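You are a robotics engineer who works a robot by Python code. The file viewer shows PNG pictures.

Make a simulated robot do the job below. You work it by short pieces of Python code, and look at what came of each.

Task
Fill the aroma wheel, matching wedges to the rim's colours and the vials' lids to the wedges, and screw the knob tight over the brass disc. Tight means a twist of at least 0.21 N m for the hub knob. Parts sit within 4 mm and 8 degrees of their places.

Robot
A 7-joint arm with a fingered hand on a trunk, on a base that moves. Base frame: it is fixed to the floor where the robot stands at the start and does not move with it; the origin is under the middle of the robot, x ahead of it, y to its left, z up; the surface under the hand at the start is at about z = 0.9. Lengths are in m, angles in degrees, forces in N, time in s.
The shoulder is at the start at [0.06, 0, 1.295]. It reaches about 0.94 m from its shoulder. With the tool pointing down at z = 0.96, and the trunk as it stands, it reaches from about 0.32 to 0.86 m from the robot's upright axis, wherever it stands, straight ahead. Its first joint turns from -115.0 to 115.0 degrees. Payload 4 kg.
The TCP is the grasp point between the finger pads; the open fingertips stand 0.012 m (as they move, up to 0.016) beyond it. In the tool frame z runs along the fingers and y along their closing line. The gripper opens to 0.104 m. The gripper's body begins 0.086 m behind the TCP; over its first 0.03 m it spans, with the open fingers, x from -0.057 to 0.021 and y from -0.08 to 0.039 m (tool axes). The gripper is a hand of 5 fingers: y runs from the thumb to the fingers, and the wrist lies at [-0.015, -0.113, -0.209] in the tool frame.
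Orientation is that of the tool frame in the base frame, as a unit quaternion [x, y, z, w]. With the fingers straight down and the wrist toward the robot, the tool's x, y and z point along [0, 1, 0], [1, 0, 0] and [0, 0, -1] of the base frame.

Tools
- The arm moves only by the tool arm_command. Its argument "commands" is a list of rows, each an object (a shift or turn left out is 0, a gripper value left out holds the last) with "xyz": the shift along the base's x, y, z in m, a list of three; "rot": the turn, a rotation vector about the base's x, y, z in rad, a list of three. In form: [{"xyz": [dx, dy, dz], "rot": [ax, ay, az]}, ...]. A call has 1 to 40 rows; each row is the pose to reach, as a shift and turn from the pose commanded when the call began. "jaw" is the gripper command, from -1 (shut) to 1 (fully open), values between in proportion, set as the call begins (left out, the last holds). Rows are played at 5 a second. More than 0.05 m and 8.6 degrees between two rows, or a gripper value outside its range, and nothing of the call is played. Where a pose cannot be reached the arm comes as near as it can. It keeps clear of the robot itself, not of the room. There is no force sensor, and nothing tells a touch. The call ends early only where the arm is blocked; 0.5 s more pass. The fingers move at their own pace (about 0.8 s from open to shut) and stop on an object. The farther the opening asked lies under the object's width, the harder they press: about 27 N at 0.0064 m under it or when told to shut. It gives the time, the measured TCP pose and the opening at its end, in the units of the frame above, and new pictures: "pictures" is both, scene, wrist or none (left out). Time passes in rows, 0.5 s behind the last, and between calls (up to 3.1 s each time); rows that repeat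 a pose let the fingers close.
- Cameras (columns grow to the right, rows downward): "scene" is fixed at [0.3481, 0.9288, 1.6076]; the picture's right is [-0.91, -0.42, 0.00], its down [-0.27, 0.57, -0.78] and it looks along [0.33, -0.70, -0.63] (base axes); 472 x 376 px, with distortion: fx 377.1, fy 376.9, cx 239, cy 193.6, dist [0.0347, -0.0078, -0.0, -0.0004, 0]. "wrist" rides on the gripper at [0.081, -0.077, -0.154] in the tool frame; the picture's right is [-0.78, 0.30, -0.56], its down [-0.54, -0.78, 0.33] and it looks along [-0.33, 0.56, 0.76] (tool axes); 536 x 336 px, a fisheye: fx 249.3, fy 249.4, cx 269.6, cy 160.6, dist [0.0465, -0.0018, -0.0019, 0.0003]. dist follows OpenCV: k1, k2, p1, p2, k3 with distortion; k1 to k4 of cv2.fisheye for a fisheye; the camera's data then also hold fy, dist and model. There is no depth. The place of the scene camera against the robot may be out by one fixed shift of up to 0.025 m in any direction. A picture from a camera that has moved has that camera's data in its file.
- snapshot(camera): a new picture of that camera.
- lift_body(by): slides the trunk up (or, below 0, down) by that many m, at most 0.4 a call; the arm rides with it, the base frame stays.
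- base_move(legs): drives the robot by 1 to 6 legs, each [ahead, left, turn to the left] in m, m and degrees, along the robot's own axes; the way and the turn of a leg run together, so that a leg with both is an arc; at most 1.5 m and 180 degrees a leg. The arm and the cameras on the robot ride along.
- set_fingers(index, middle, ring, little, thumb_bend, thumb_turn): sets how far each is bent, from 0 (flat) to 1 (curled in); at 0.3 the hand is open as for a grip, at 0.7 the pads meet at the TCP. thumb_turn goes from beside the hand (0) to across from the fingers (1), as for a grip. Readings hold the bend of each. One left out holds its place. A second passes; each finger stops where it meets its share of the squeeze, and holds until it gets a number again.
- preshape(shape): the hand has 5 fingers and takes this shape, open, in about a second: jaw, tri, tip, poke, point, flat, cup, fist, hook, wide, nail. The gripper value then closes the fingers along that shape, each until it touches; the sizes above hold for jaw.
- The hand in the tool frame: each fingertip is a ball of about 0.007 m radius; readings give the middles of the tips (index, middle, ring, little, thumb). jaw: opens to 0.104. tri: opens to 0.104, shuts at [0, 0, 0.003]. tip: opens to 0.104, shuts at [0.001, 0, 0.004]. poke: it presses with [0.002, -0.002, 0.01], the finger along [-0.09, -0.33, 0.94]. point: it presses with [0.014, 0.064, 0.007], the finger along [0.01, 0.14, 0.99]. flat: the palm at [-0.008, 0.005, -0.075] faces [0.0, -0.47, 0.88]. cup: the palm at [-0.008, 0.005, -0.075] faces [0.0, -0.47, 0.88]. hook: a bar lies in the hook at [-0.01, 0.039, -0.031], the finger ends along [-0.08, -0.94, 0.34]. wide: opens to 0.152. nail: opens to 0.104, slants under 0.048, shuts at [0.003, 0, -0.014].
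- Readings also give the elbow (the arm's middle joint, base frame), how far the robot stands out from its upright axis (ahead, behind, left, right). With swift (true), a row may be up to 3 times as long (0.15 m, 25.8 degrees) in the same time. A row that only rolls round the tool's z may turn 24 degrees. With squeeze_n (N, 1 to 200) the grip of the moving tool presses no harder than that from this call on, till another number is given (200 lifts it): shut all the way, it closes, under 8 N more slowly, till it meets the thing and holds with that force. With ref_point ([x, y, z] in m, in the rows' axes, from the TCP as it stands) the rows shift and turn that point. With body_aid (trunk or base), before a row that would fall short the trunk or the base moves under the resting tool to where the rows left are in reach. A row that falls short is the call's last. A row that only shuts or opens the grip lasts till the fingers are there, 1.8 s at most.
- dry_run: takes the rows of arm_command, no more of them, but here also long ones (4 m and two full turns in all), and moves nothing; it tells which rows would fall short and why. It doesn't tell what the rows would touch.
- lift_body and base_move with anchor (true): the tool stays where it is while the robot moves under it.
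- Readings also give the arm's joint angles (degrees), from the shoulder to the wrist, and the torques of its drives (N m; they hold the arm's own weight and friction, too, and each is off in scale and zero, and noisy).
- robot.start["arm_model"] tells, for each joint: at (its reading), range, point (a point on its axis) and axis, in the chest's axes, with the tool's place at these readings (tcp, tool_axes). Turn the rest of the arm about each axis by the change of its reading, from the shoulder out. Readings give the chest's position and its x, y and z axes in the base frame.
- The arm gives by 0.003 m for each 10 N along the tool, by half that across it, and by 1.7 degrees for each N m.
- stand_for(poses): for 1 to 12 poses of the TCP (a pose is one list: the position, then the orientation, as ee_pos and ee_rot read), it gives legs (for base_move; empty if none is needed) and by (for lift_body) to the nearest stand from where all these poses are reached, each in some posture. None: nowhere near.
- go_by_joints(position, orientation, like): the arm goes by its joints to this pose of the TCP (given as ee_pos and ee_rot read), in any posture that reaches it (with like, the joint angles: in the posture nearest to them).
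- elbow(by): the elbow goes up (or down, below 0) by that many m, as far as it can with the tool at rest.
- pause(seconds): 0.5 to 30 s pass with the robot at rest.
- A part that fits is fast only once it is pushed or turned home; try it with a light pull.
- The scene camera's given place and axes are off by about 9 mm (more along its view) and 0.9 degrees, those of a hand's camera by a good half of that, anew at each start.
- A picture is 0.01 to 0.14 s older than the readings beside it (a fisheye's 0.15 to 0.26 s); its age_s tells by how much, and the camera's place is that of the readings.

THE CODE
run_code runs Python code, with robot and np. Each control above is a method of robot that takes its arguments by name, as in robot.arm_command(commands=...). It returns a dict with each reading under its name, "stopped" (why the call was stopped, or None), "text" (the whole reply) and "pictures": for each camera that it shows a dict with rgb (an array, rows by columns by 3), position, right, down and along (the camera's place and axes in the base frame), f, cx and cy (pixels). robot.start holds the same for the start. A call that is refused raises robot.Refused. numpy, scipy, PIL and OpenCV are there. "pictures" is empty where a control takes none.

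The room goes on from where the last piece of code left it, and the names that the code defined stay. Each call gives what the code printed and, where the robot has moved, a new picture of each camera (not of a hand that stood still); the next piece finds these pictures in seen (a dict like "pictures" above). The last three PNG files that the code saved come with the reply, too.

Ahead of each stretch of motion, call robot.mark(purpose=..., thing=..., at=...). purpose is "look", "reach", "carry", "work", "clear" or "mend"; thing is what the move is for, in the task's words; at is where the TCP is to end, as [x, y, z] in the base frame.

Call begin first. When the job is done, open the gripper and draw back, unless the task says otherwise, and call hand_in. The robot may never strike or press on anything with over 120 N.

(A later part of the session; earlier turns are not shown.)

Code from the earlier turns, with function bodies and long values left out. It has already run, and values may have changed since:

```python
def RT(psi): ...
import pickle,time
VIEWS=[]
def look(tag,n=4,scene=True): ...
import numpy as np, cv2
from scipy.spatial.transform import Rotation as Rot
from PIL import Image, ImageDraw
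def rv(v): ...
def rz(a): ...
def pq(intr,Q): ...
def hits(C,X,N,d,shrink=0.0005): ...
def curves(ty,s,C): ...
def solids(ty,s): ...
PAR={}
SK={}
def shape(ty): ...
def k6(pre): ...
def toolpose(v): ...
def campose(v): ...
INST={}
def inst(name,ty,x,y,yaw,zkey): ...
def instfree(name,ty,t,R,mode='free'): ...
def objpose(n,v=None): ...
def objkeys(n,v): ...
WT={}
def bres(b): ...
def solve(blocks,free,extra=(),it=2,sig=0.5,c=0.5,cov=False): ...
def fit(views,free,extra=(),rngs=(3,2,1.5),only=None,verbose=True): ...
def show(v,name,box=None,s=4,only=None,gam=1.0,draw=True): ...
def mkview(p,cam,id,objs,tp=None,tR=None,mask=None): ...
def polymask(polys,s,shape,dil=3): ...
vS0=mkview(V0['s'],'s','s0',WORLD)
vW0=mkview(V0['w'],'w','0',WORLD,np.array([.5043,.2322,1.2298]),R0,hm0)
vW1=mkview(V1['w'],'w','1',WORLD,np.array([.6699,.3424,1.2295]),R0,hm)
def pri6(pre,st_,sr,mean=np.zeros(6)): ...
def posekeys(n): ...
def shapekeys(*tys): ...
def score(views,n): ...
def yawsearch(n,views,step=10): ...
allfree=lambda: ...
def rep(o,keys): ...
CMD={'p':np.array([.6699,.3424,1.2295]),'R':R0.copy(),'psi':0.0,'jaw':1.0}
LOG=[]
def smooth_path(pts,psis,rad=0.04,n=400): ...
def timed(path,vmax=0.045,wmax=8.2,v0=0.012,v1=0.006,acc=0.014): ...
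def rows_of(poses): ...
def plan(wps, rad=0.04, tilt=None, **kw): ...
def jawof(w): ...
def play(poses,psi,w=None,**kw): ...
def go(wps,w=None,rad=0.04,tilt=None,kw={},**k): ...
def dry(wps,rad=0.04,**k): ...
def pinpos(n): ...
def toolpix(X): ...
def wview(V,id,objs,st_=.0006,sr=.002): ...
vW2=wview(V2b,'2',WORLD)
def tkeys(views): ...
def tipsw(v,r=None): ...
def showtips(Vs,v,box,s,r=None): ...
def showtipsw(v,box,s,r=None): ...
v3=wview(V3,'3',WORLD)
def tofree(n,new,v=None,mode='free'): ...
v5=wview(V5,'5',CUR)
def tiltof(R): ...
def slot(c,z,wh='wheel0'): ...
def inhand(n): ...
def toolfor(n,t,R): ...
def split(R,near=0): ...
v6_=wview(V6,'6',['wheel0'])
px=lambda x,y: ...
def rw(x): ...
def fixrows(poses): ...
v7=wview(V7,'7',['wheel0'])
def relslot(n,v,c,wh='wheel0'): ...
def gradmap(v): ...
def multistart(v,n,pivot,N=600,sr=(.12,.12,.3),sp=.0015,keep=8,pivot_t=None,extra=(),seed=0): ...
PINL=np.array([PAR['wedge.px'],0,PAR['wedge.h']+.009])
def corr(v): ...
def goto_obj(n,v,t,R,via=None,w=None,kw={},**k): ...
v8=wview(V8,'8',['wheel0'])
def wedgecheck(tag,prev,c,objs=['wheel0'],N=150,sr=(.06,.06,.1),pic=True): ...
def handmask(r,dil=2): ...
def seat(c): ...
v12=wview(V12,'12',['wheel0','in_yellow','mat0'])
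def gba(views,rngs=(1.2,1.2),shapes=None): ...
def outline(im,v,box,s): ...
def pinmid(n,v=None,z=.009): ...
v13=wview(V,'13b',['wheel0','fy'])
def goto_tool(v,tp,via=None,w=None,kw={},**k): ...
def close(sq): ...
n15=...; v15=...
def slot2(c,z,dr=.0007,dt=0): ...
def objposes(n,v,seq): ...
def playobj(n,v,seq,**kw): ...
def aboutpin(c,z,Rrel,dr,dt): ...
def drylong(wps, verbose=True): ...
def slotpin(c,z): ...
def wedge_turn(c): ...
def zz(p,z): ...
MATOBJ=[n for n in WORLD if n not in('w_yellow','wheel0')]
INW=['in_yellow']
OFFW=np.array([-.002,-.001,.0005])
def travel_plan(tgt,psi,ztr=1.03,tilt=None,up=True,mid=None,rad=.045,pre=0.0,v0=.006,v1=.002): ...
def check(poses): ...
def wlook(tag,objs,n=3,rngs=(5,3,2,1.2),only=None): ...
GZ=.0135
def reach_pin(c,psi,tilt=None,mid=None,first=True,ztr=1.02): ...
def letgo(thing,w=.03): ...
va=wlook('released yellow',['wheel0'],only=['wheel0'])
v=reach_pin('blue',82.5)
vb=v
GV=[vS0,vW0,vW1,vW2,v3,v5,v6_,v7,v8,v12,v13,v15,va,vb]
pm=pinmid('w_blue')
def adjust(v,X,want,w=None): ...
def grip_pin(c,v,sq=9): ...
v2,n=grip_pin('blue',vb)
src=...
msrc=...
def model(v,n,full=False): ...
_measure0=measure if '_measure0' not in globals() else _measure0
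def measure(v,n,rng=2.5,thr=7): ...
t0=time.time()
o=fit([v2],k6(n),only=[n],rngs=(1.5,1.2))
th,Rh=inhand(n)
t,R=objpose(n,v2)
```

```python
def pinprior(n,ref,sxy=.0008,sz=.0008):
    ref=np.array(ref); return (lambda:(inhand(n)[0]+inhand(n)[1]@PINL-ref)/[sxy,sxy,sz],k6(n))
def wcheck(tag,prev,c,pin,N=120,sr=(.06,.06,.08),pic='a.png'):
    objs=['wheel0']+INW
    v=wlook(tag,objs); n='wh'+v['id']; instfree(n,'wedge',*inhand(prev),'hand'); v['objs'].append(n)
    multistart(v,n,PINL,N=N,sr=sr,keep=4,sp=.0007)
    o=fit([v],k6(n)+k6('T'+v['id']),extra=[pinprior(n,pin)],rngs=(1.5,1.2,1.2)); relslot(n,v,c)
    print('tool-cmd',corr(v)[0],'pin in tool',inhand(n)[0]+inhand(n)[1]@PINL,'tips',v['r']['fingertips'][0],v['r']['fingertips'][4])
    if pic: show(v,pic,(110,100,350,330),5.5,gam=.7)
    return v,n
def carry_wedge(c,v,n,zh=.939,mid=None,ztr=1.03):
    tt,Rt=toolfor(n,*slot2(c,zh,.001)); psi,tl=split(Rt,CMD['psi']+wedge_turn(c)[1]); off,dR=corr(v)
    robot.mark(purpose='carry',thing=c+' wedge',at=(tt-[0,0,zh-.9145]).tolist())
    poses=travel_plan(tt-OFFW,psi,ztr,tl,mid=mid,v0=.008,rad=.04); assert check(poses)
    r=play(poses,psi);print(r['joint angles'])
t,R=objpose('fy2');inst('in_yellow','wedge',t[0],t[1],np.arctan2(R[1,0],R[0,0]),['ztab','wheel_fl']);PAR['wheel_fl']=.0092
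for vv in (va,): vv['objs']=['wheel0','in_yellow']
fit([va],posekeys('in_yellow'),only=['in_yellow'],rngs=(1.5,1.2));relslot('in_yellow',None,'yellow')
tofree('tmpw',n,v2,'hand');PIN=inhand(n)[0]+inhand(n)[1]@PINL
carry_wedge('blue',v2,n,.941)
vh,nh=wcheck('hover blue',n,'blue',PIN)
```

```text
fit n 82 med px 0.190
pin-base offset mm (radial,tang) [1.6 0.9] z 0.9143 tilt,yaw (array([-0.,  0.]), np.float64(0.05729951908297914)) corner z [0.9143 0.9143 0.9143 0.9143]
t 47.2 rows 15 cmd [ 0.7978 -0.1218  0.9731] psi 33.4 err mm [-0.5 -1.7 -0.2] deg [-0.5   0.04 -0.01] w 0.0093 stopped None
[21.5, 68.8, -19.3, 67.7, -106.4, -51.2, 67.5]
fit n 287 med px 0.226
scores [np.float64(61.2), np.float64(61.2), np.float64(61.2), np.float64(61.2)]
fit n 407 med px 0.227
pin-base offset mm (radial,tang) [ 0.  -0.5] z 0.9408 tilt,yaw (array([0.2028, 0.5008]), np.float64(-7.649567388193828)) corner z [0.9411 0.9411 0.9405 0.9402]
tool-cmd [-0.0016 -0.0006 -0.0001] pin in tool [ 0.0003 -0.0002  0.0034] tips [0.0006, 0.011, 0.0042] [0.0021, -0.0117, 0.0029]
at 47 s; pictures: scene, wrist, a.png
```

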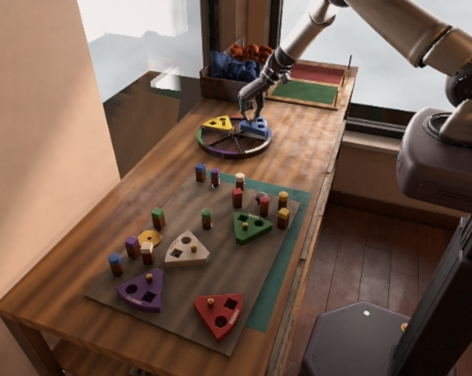

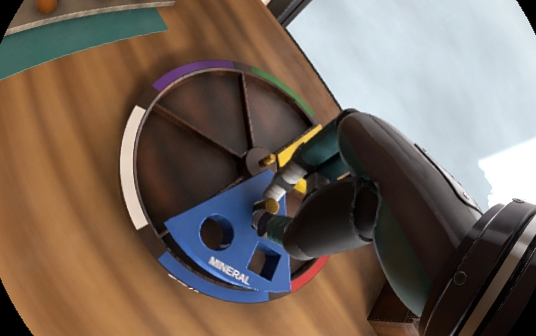

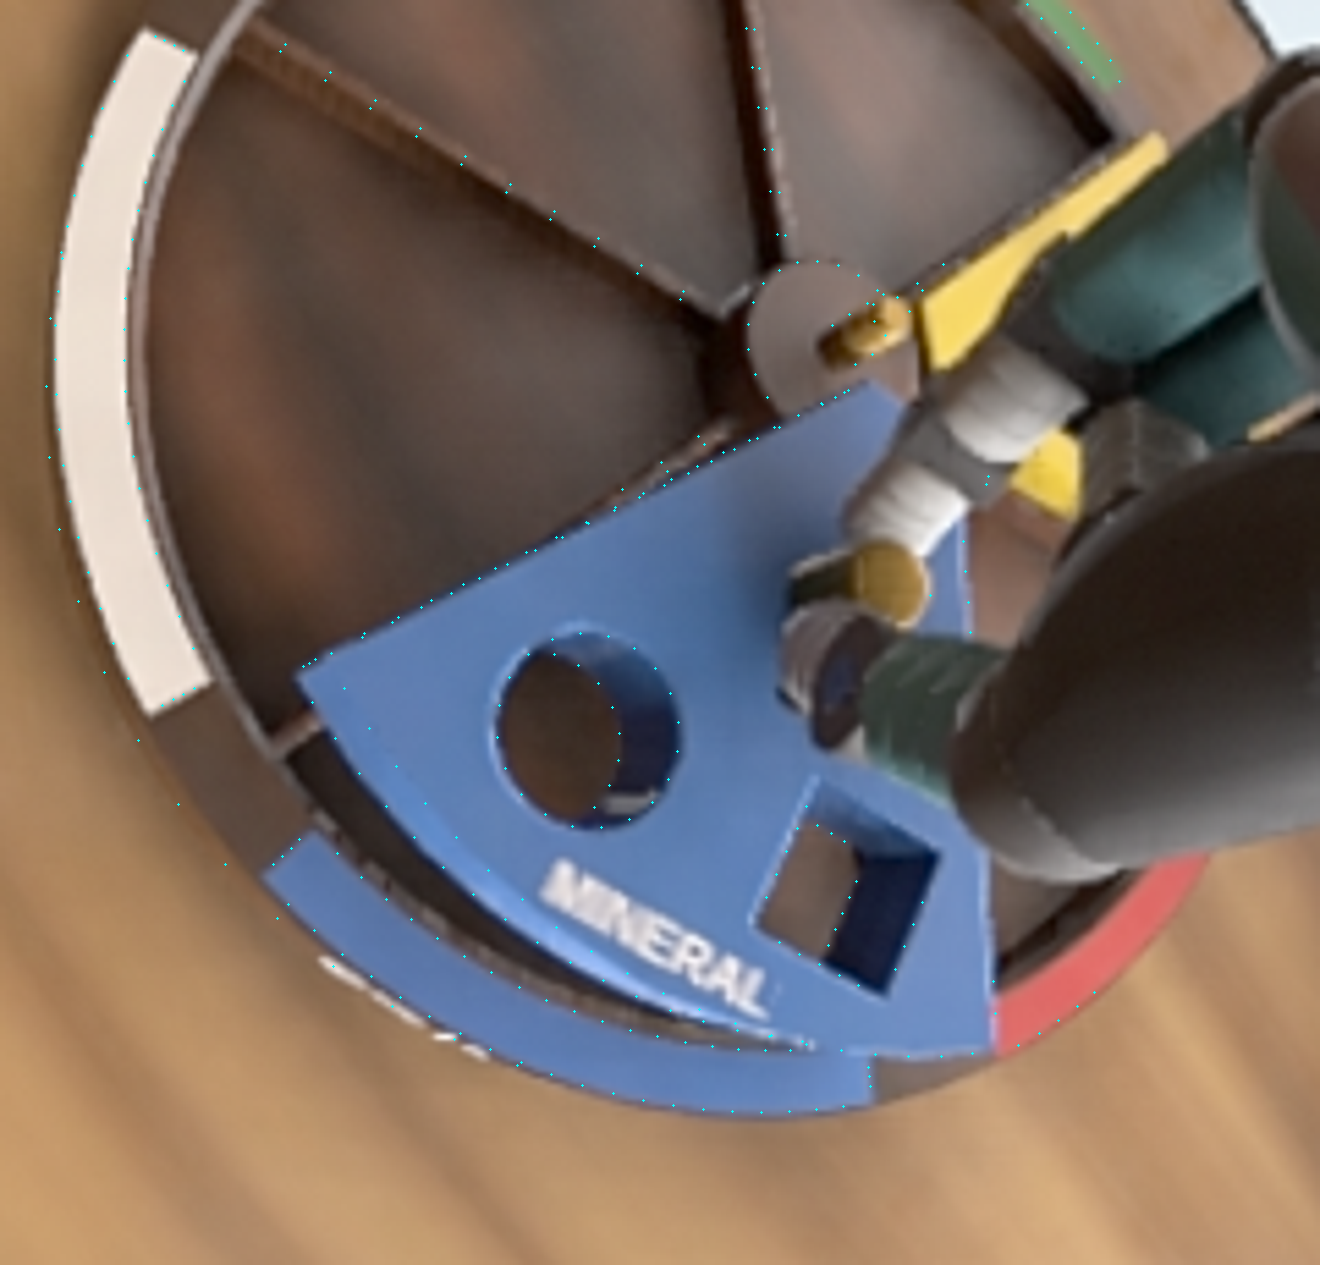

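```python
I3=np.eye(3)
def lower_wedge(c,v,n,z1,dr=.0009):
    t,R=objpose(n,v); ts,Rs=slot(c,0); z0=(t+R@[PAR['wedge.px'],0,0])[2]
    seq=[aboutpin(c,z,I3,dr,0) for z in (z0-.25*(z0-z1),z1+.0015,z1)]
    return playobj(n,v,seq)
r=lower_wedge('blue',vh,nh,.928)
vh2,nh2=wcheck('rim blue',nh,'blue',PIN)
```

```text
t 48.4 rows 3 cmd [ 0.7977 -0.1226  0.9603] psi 41.0 err mm [-1.1 -0.5 -0. ] deg [-0.22  0.02 -0.08] w 0.0093 stopped None
fit n 281 med px 0.291
scores [np.float64(59.3), np.float64(59.3), np.float64(59.3), np.float64(59.3)]
fit n 410 med px 0.277
pin-base offset mm (radial,tang) [0.7 0.6] z 0.9287 tilt,yaw (array([-0.0336, -0.1822]), np.float64(2.129363889933954)) corner z [0.9286 0.9286 0.9288 0.9289]
tool-cmd [-0.0012 -0.0008  0.0004] pin in tool [ 0.0001 -0.0001  0.0031] tips [0.0006, 0.011, 0.0042] [0.0011, -0.0113, 0.0029]
at 48 s; pictures: scene, wrist, a.png
```

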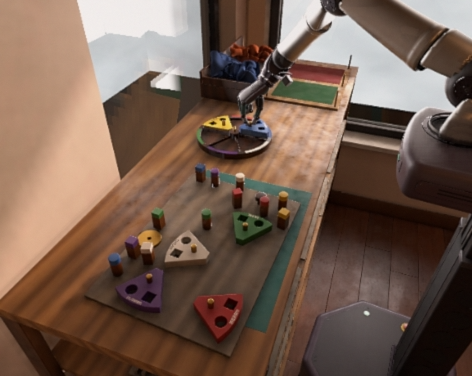

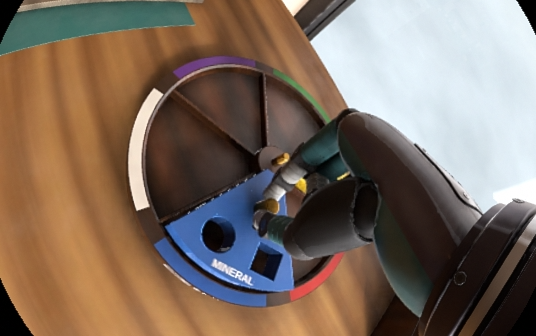

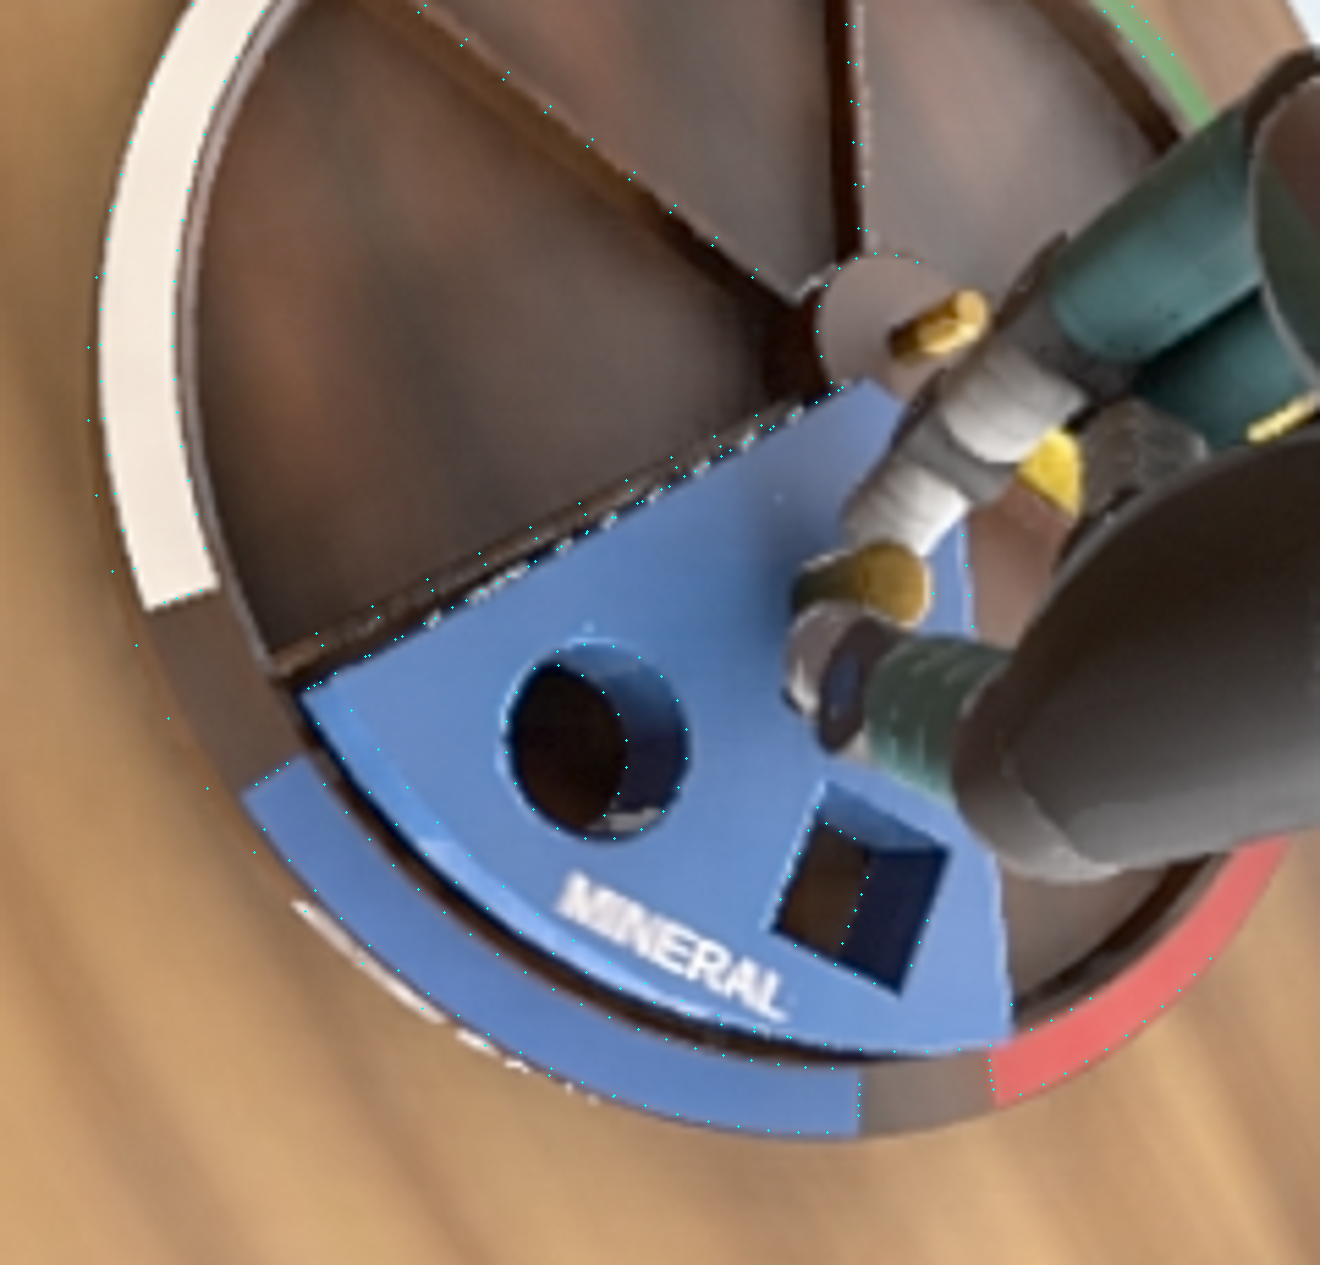

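```python
GV+= [vh,vh2]
o=gba(GV,rngs=(1.5,1.2));rep(o,shapekeys('wheel'));rep(o,tkeys([vh,vh2]))
for v_ in GV:
    rs=np.concatenate([bres(b) for b in o['B'] if b['v'] is v_]);print(v_['id'],len(rs),np.median(abs(rs)).round(3),end=' | ')
print();fit([vh2],k6(nh2)+k6('T'+vh2['id']),extra=[pinprior(nh2,PIN)],rngs=(1.2,1.2)); relslot(nh2,vh2,'blue');relslot('in_yellow',None,'yellow')
```

```text
fit n 13401 med px 0.196
he.x -0.0012(0.4)  he.y 0.0018(0.4)  he.z 0.0027(0.5)  he.a -0.0030(0.7)  he.b 0.0012(0.7)  he.c 0.0049(1.0)
zmat 0.9114(0.6)  ztab 0.9052(0.9)  wheel_fl 0.0100(1.0)  wheel0.x 0.8417(0.3)  wheel0.y -0.0902(0.3)  wheel0.c 0.6248(1.2)
wheel.Ro 0.1292(0.2)  wheel.Ri 0.1191(0.2)  wheel.h 0.0212(0.8)  wheel.ca 0.4194(0.3)  wheel.Rb 0.1301(0.4)  wheel.hr 0.0173(0.1)  wheel.hh 0.0275(0.8)  wheel.tr 0.0039(0.1)  wheel.th 0.0462(0.8)  wheel.sh 0.0173(0.8)  wheel.sw 0.0009(0.1)
T22v.x -0.0001(0.3)  T22v.y 0.0008(0.3)  T22v.z -0.0005(0.3)  T22v.a 0.0003(1.5)  T22v.b -0.0009(1.5)  T22v.c -0.0008(1.1)  T23v.x -0.0001(0.3)  T23v.y -0.0004(0.3)  T23v.z 0.0003(0.2)  T23v.a -0.0007(1.4)  T23v.b -0.0009(1.5)  T23v.c -0.0006(1.1)
s0 2395 0.204 | 0 2068 0.201 | 1 1991 0.204 | 2 1104 0.177 | 3 902 0.176 | 5 1126 0.182 | 6 292 0.162 | 7 181 0.17 | 8 197 0.188 | 12 400 0.183 | 13b 325 0.167 | 17 224 0.167 | 19v 292 0.153 | 20v 1087 0.274 | 22v 407 0.223 | 23v 410 0.267 | 
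fit n 411 med px 0.265
pin-base offset mm (radial,tang) [0.7 0.6] z 0.9287 tilt,yaw (array([-0.0316, -0.1886]), np.float64(2.10795943120497)) corner z [0.9286 0.9286 0.9288 0.9289]
pin-base offset mm (radial,tang) [1.1 1.1] z 0.9152 tilt,yaw (array([-0.,  0.]), np.float64(0.13834525729819452)) corner z [0.9152 0.9152 0.9152 0.9152]
at 48 s; pictures: none, as the robot has not moved
```

```python
def insert_wedge(c,v,n,dr=.0009,zend=.9135):
    t,R=objpose(n,v); z0=(t+R@[PAR['wedge.px'],0,0])[2]
    zs=[z0-.0015,.9235,.9195,.9155,zend]
    return playobj(n,v,[aboutpin(c,z,I3,dr,0) for z in zs])
r=insert_wedge('blue',vh2,nh2);print(r['joint torques'])
vh3,nh3=wcheck('in blue',nh2,'blue',PIN)
```

```text
t 49.9 rows 5 cmd [ 0.7971 -0.1222  0.9451] psi 38.9 err mm [-0.3 -1.4  5. ] deg [-0.25  0.04  0.14] w 0.0104 stopped None
time: 49.9
ee_pos: [0.7968, -0.1236, 0.9501]
ee_rot: [0.43, 0.903, -0.005, -0.002]
gripper_width: 0.0104
shape: tip
bend: [0.68, 1.0, 1.0, 1.0, 0.67, 1.0]
fingertips: [[0.0015, 0.0098, 0.0029], [-0.0085, -0.0016, -0.057], [-0.0252, -0.0033, -0.0652], [-0.037, -0.0065, -0.0706], [0.0012, -0.0122, 0.0032]]
joint angles: [22.4, 73.2, -19.5, 62.4, -108.3, -54.8, 65.3]
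joint torques: [0.42, -19.76, -1.5, -3.86, -0.1, 0.43, -0.15]
elbow: [0.5359, -0.0175, 1.3976]
joints allow a turn about the tool's z of: [190.0, -50.0]
trunk travel left (down, up): [-0.875, 0.115]
robot x, y, heading: [0.1662, 0.1099, 0.3]
stands out: [0.688, 0.276, 0.276, 0.37]
chest position: [0.1672, 0.1105, 1.2936]
chest axes: [[1.0, 0.0001, -0.0011], [-0.0001, 1.0, 0.0], [0.0011, 0.0, 1.0]]
[0.42, -19.76, -1.5, -3.86, -0.1, 0.43, -0.15]
fit n 283 med px 0.270
scores [np.float64(62.7), np.float64(62.7), np.float64(57.1), np.float64(57.1)]
fit n 366 med px 0.263
pin-base offset mm (radial,tang) [-0.2  4.5] z 0.9211 tilt,yaw (array([7.651 , 2.6772]), np.float64(1.3542696568656236)) corner z [0.9239 0.9214 0.9266 0.9117]
tool-cmd [-0.0012 -0.0005  0.0058] pin in tool [-0.0009 -0.0004  0.0013] tips [0.0015, 0.0098, 0.0029] [0.0012, -0.0122, 0.0032]
at 50 s; pictures: scene, wrist, a.png
```

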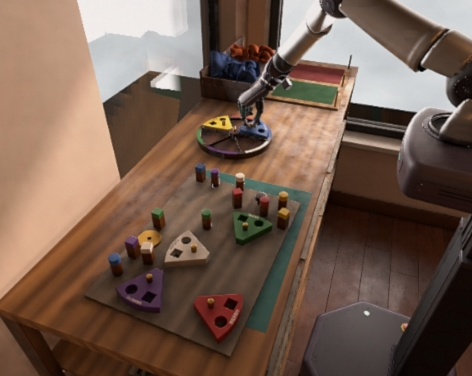

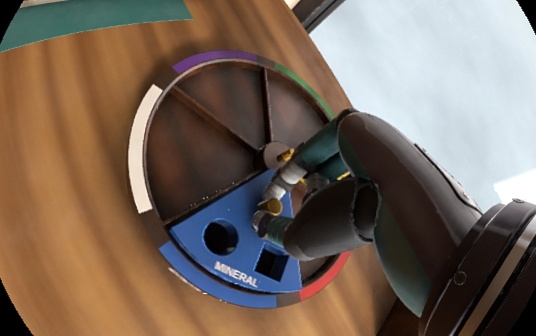

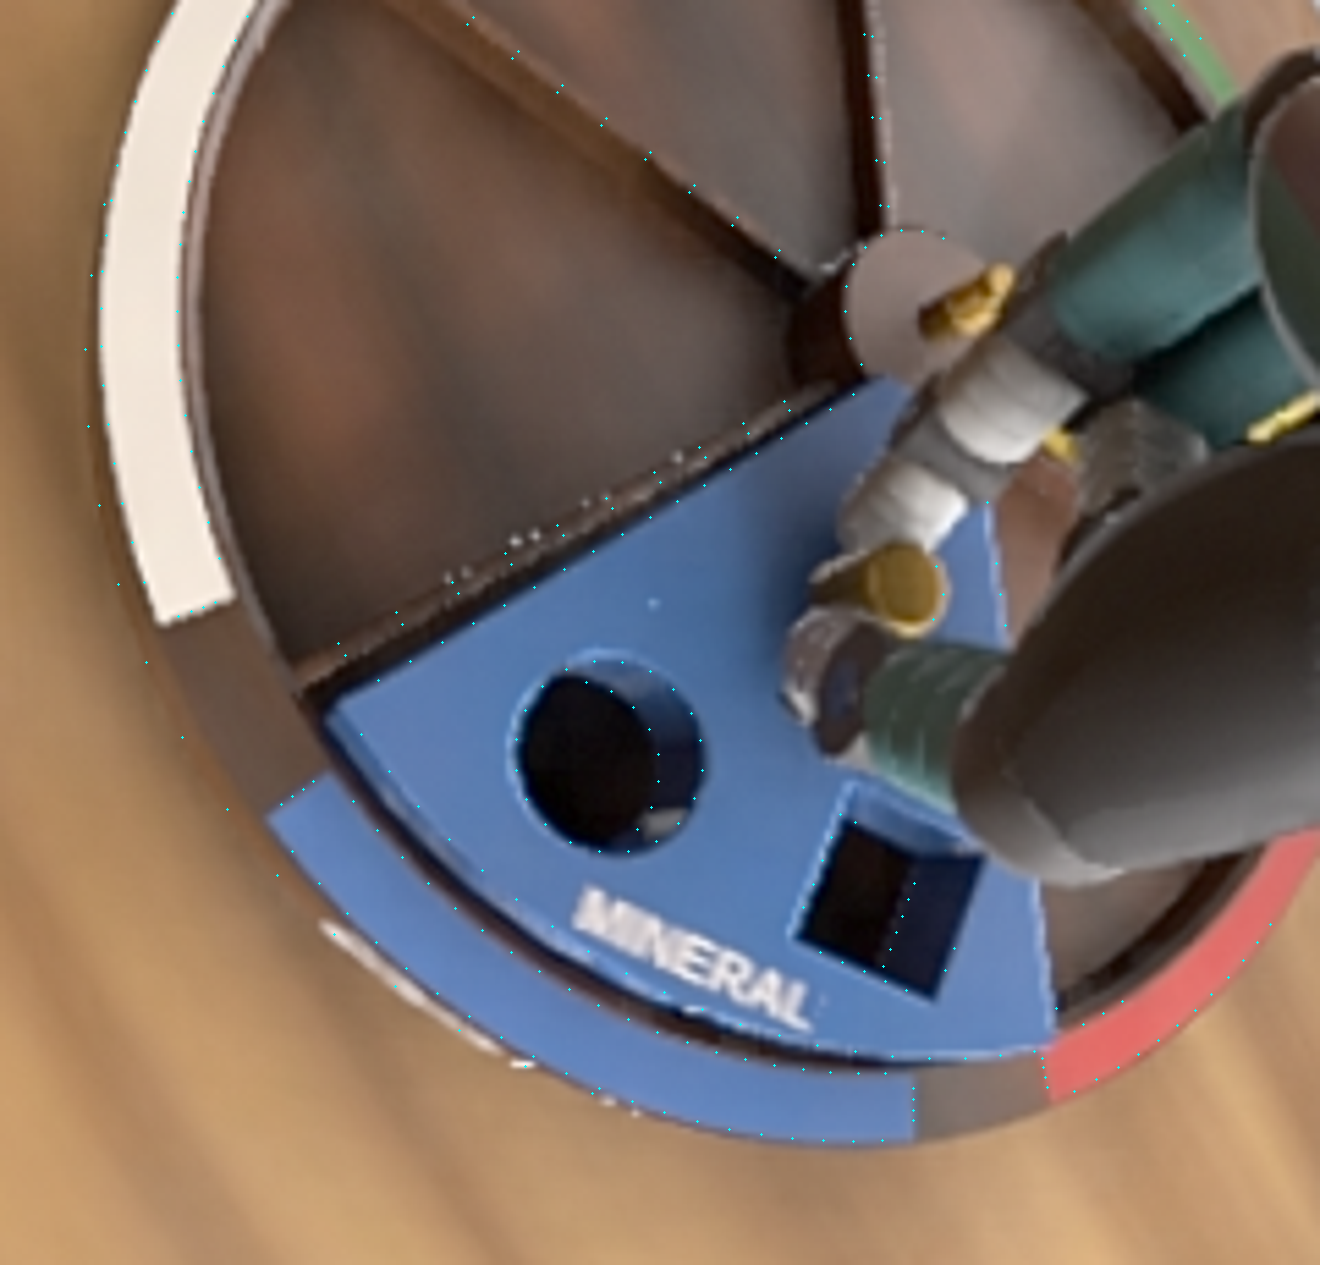

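```python
a=show(vh2,None,(140,150,290,250),9,gam=.5,draw=False);a.save('a.png')
b_=show(va,None,(130,110,290,300),7,gam=.5,draw=False);b_.save('b.png')
# residual field
im=show(vh2,None,(110,40,360,320),4.6,gam=.7,draw=False);d=ImageDraw.Draw(im)
for n_ in vh2['objs']:
    b=measure(vh2,n_,1.5)
    if b:
        rs=bres(b)
        for p,nr,r_ in zip(b['pt'],b['nr'],rs):
            q=(p-[110,40]+.5)*4.6; e=q-nr*r_*40; d.line([*q,*e],fill=(0,255,255)); d.ellipse([q[0]-1.5,q[1]-1.5,q[0]+1.5,q[1]+1.5],fill=(255,0,0))
im.save('c.png')
```

```text
at 50 s; pictures: a.png, b.png, c.png
```

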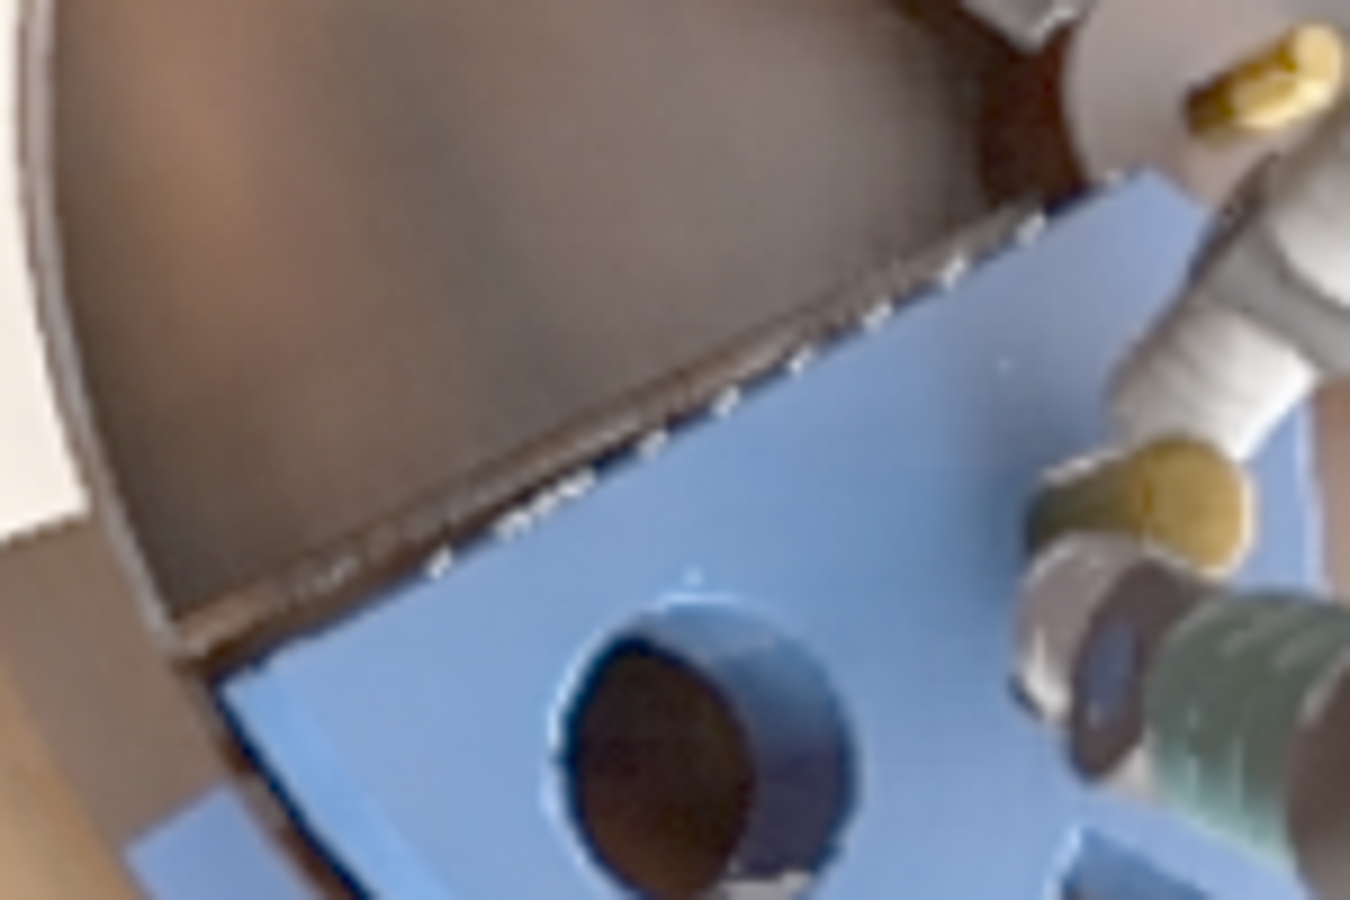

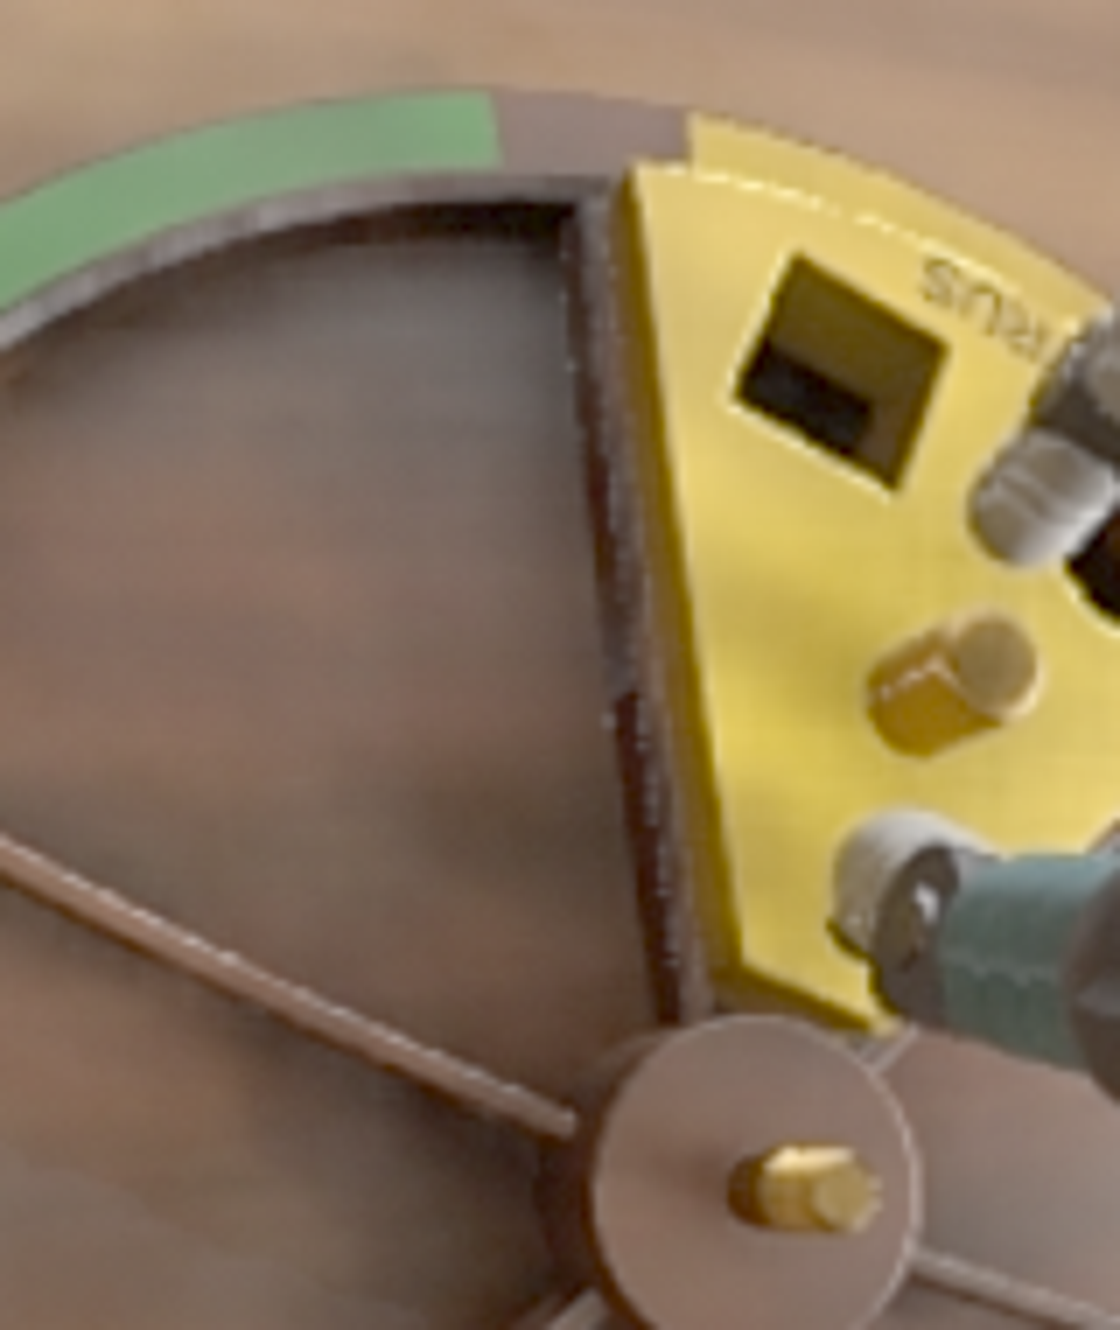

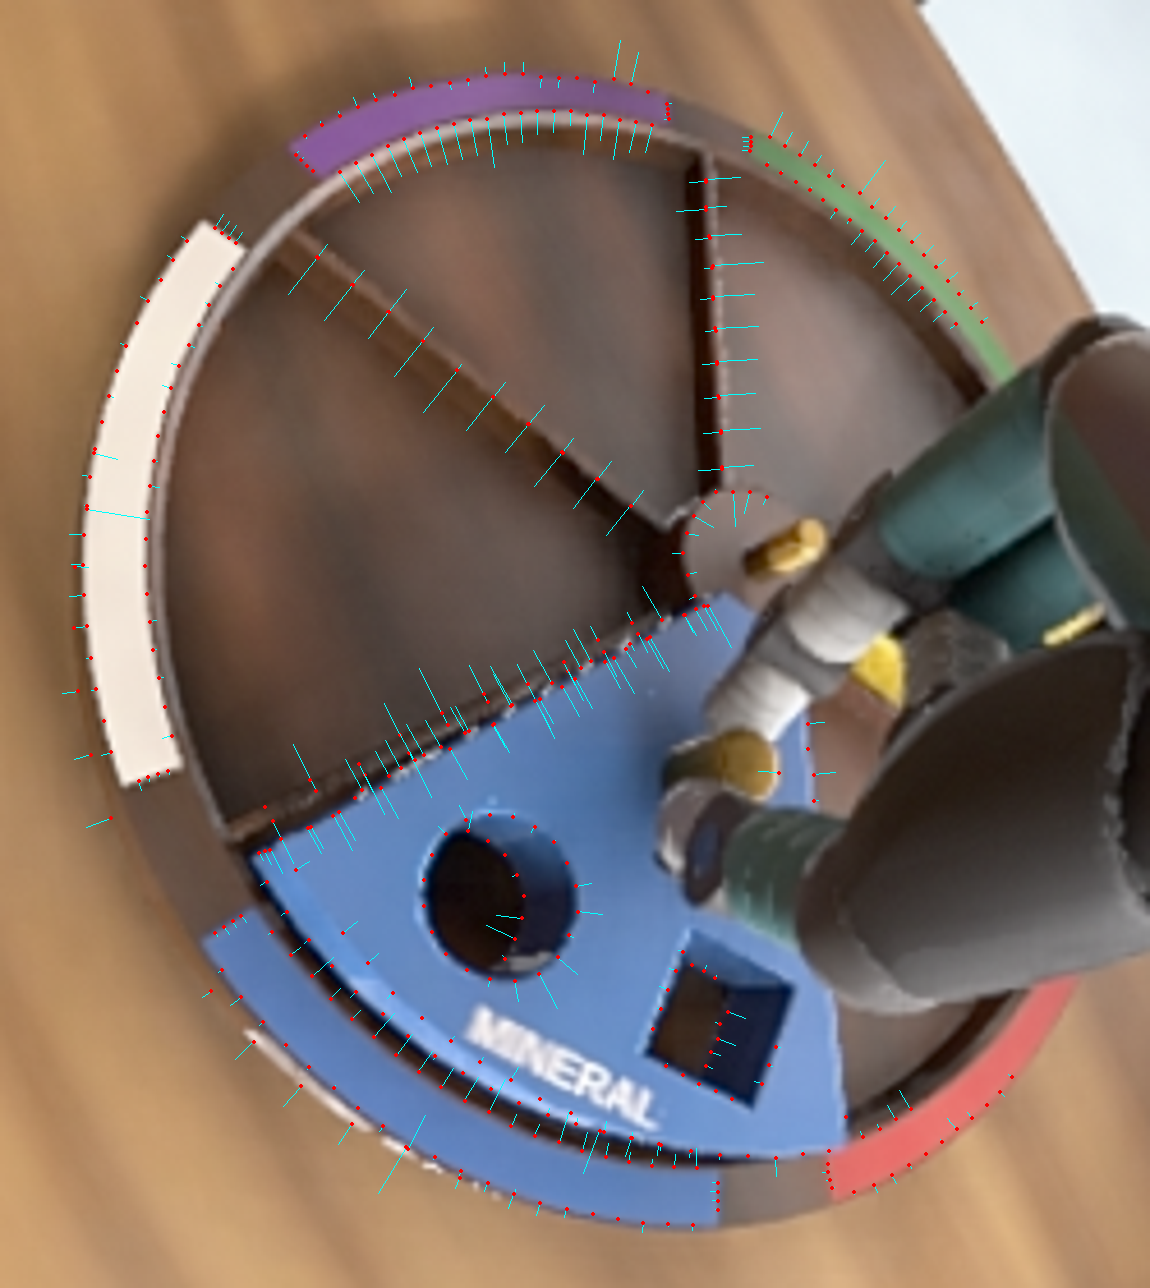

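```python
def corr(v):
    t,R=toolpose(v); p,Rc=v.get('cmd',(CMD['p'],CMD['R'])); return t-p,R@Rc.T
def wlook(tag,objs,n=3,rngs=(5,3,2,1.2),only=None):
    V=look(tag,n); id=str(len(VIEWS))+'v'; v=wview(V,id,objs); v['V']=V; v['cmd']=(CMD['p'].copy(),CMD['R'].copy()); o=fit([v],k6('T'+id),rngs=rngs,only=only); return v
vh2['cmd']=(LOG[-2]['p'],LOG[-2]['R']);vh3['cmd']=(LOG[-1]['p'],LOG[-1]['R']);print(corr(vh2)[0])
WT[('wheel','spoke')]=0.1
robot.mark(purpose='mend',thing='blue wedge',at=[0.797,-0.122,0.946])
t,R=objpose(nh3,vh3);ts,Rs=slot('blue',0);w=Rot.from_matrix(Rs.T@R).as_rotvec();w0=w*[1,1,0]
seq=[aboutpin('blue',.9228,rv(w*[1,1,.5]),.0004,.003),aboutpin('blue',.9222,rv(w0),.001,-.0002),aboutpin('blue',.9202,rv(w0*.72),.0012,-.0008),aboutpin('blue',.917,rv(w0*.3),.0011,-.0006),aboutpin('blue',.9147,I3,.001,-.0002),aboutpin('blue',.9137,I3,.001,0)]
r=playobj(nh3,vh2,seq);print(r['joint torques'])
PIN2=inhand(nh3)[0]+inhand(nh3)[1]@PINL
vh4,nh4=wcheck('in blue 2',nh3,'blue',PIN2)
```

```text
[-0.0011 -0.001   0.0004]
t 51.3 rows 6 cmd [ 0.7969 -0.1213  0.9436] psi 38.1 err mm [-1.9 -0.8  1.1] deg [-0.    0.01  0.01] w 0.01 stopped None
[-0.07, -25.67, -1.51, -6.86, 0.63, -0.31, 0.06]
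fit n 289 med px 0.270
scores [np.float64(64.8), np.float64(64.8), np.float64(64.8), np.float64(64.8)]
fit n 374 med px 0.235
pin-base offset mm (radial,tang) [1.4 0.9] z 0.9152 tilt,yaw (array([-0.2692, -0.2561]), np.float64(0.2760839305369835)) corner z [0.915  0.9151 0.9152 0.9157]
tool-cmd [-0.0019 -0.0007  0.0015] pin in tool [-0.0026 -0.0003  0.0006] tips [0.0015, 0.0098, 0.0029] [-0.0005, -0.0122, 0.0029]
at 51 s; pictures: scene, wrist, a.png
```

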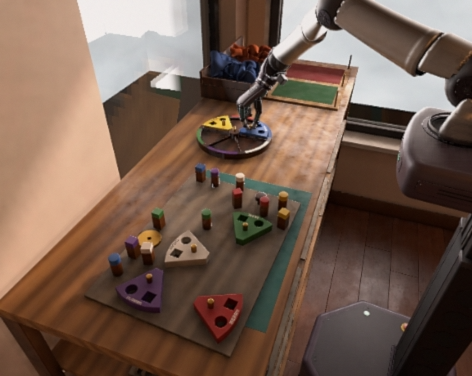

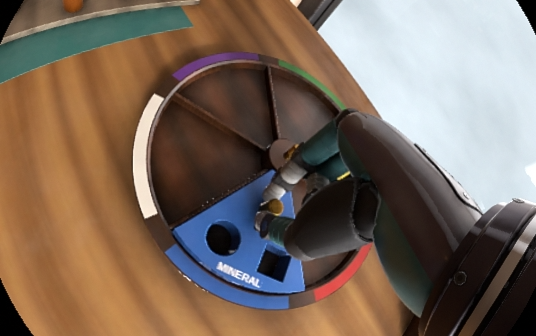

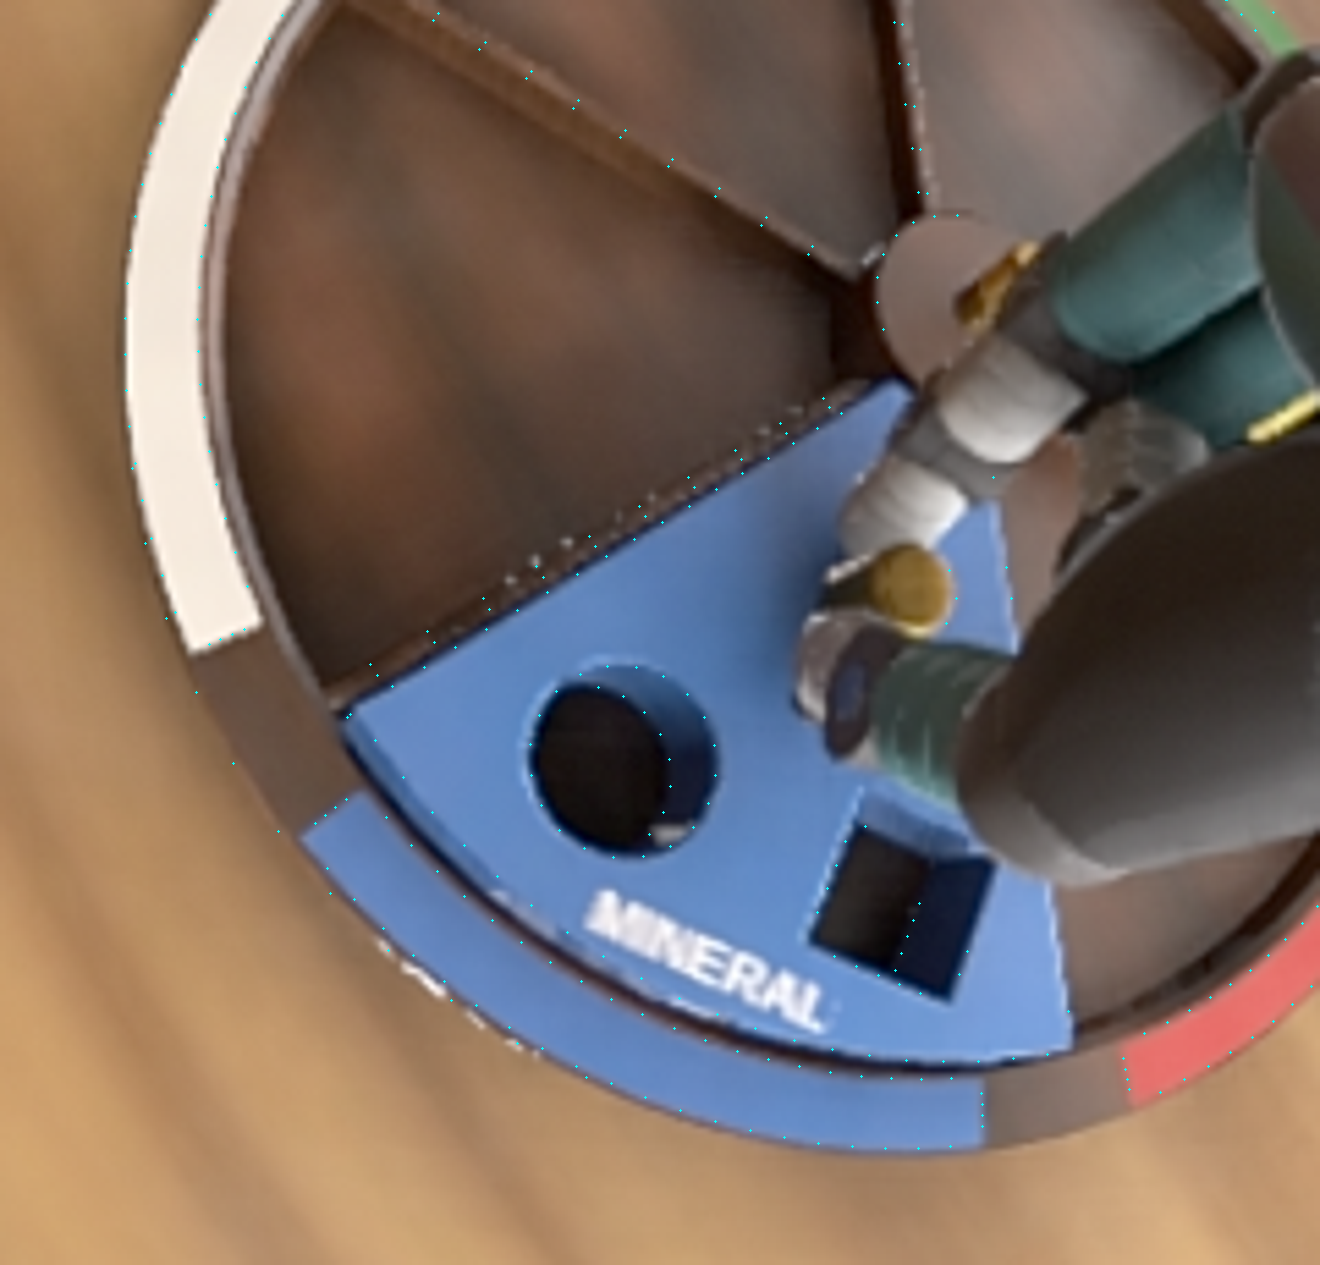

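```python
def release_wedge(c,v,n):
    letgo(c+' wedge')
    va=wlook('released '+c,['wheel0']+INW); f='f_'+c; instfree(f,'wedge',*objpose(n,v)); va['objs'].append(f);fit([va],k6(f),only=[f],rngs=(2,1.5,1.2));relslot(f,None,c)
    t,R=objpose(f);inst('in_'+c,'wedge',t[0],t[1],np.arctan2(R[1,0],R[0,0]),['ztab','wheel_fl']);va['objs'][-1]='in_'+c;INW.append('in_'+c)
    fit([va],posekeys('in_'+c),only=['in_'+c],rngs=(1.5,1.2));relslot('in_'+c,None,c);GV.append(va);return va
va2=release_wedge('blue',vh4,nh4)
def thin(poses,k=3): return poses[k-1:-1:k]+poses[-1:]
def trial(poses,more):
    P=thin(poses,2);p0,s0=P[-1][0],split(P[-1][1],more[0][1])[0]
    for w in more:
        p,s=np.array(w[0],float),w[1]; tl=np.array(w[2]) if len(w)>2 else np.zeros(3); n=int(max(1,np.ceil(abs(s-s0)/25)))
        for i in range(1,n+1): P.append((p0+(p-p0)*i/n,rv(tl)@RT(s0+(s-s0)*i/n)))
        p0,s0=p,s
    tx=robot.dry_run(commands=rows_of(P))['text'].split('\n')[0]; print(len(poses),len(P),tx[:200]); return tx.startswith('every')
pk=pinpos('w_green')+[0,0,GZ];pl=slotpin('green',.947)
more=[(zz(pk,1.03),-89.6),(zz(pl,1.03),35.8),(pl,35.8)]
trial(travel_plan(pk,-89.6,1.02),more)
for m in [([.66,.1,1.02],20),([.62,.15,1.02],20),([.6,.2,1.02],10),([.58,.15,1.02],0)]:
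    trial(travel_plan(pk,-89.6,1.02,mid=[m]),more)
```

```text
t 53.0 rows 1 cmd [ 0.7969 -0.1213  0.9436] psi 38.1 err mm [-1.4 -1.2  1.6] deg [-0.1  -0.19  0.01] w 0.0303 stopped None
fit n 289 med px 0.259
fit n 98 med px 0.173
pin-base offset mm (radial,tang) [1.1 1.6] z 0.9152 tilt,yaw (array([0.7291, 0.2631]), np.float64(-0.1367385335490924)) corner z [0.9155 0.9153 0.9157 0.9143]
fit n 98 med px 0.176
pin-base offset mm (radial,tang) [1.2 1.3] z 0.9152 tilt,yaw (array([-0.,  0.]), np.float64(-0.07011666527525848)) corner z [0.9152 0.9152 0.9152 0.9152]
22 19 every row is in reach
25 21 every row is in reach
26 21 every row is in reach
26 21 every row is in reach
25 21 every row is in reach
at 53 s; pictures: scene, wrist
```

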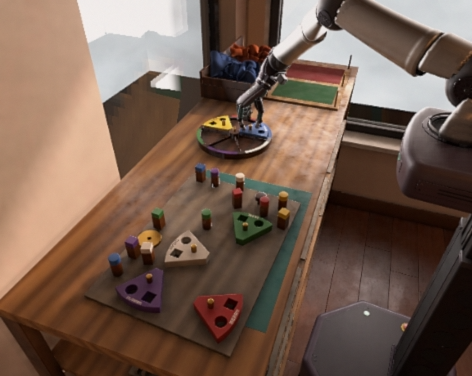

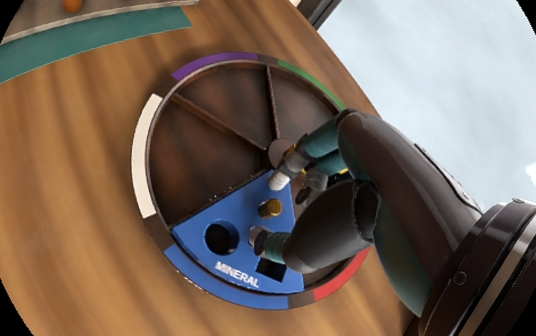

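```python
OFFM=np.array([-.0015,0,.0005])
v=reach_pin('green',-89.6);GV.append(v)
show(v,'b.png',(0,0,400,336),3.6,gam=.7)
```

```text
t 58.5 rows 22 cmd [0.6137 0.3277 0.9481] psi -89.6 err mm [-3.  -1.4  0.2] deg [0.11 0.   0.17] w 0.0295 stopped None
[-70.0, 72.6, -42.1, 86.2, 16.6, 57.9, 121.1]
fit n 536 med px 0.262
off [-0.0035  0.0004  0.0006] pin in tool [0.002  0.0004 0.0086]
at 59 s; pictures: scene, wrist, b.png
```

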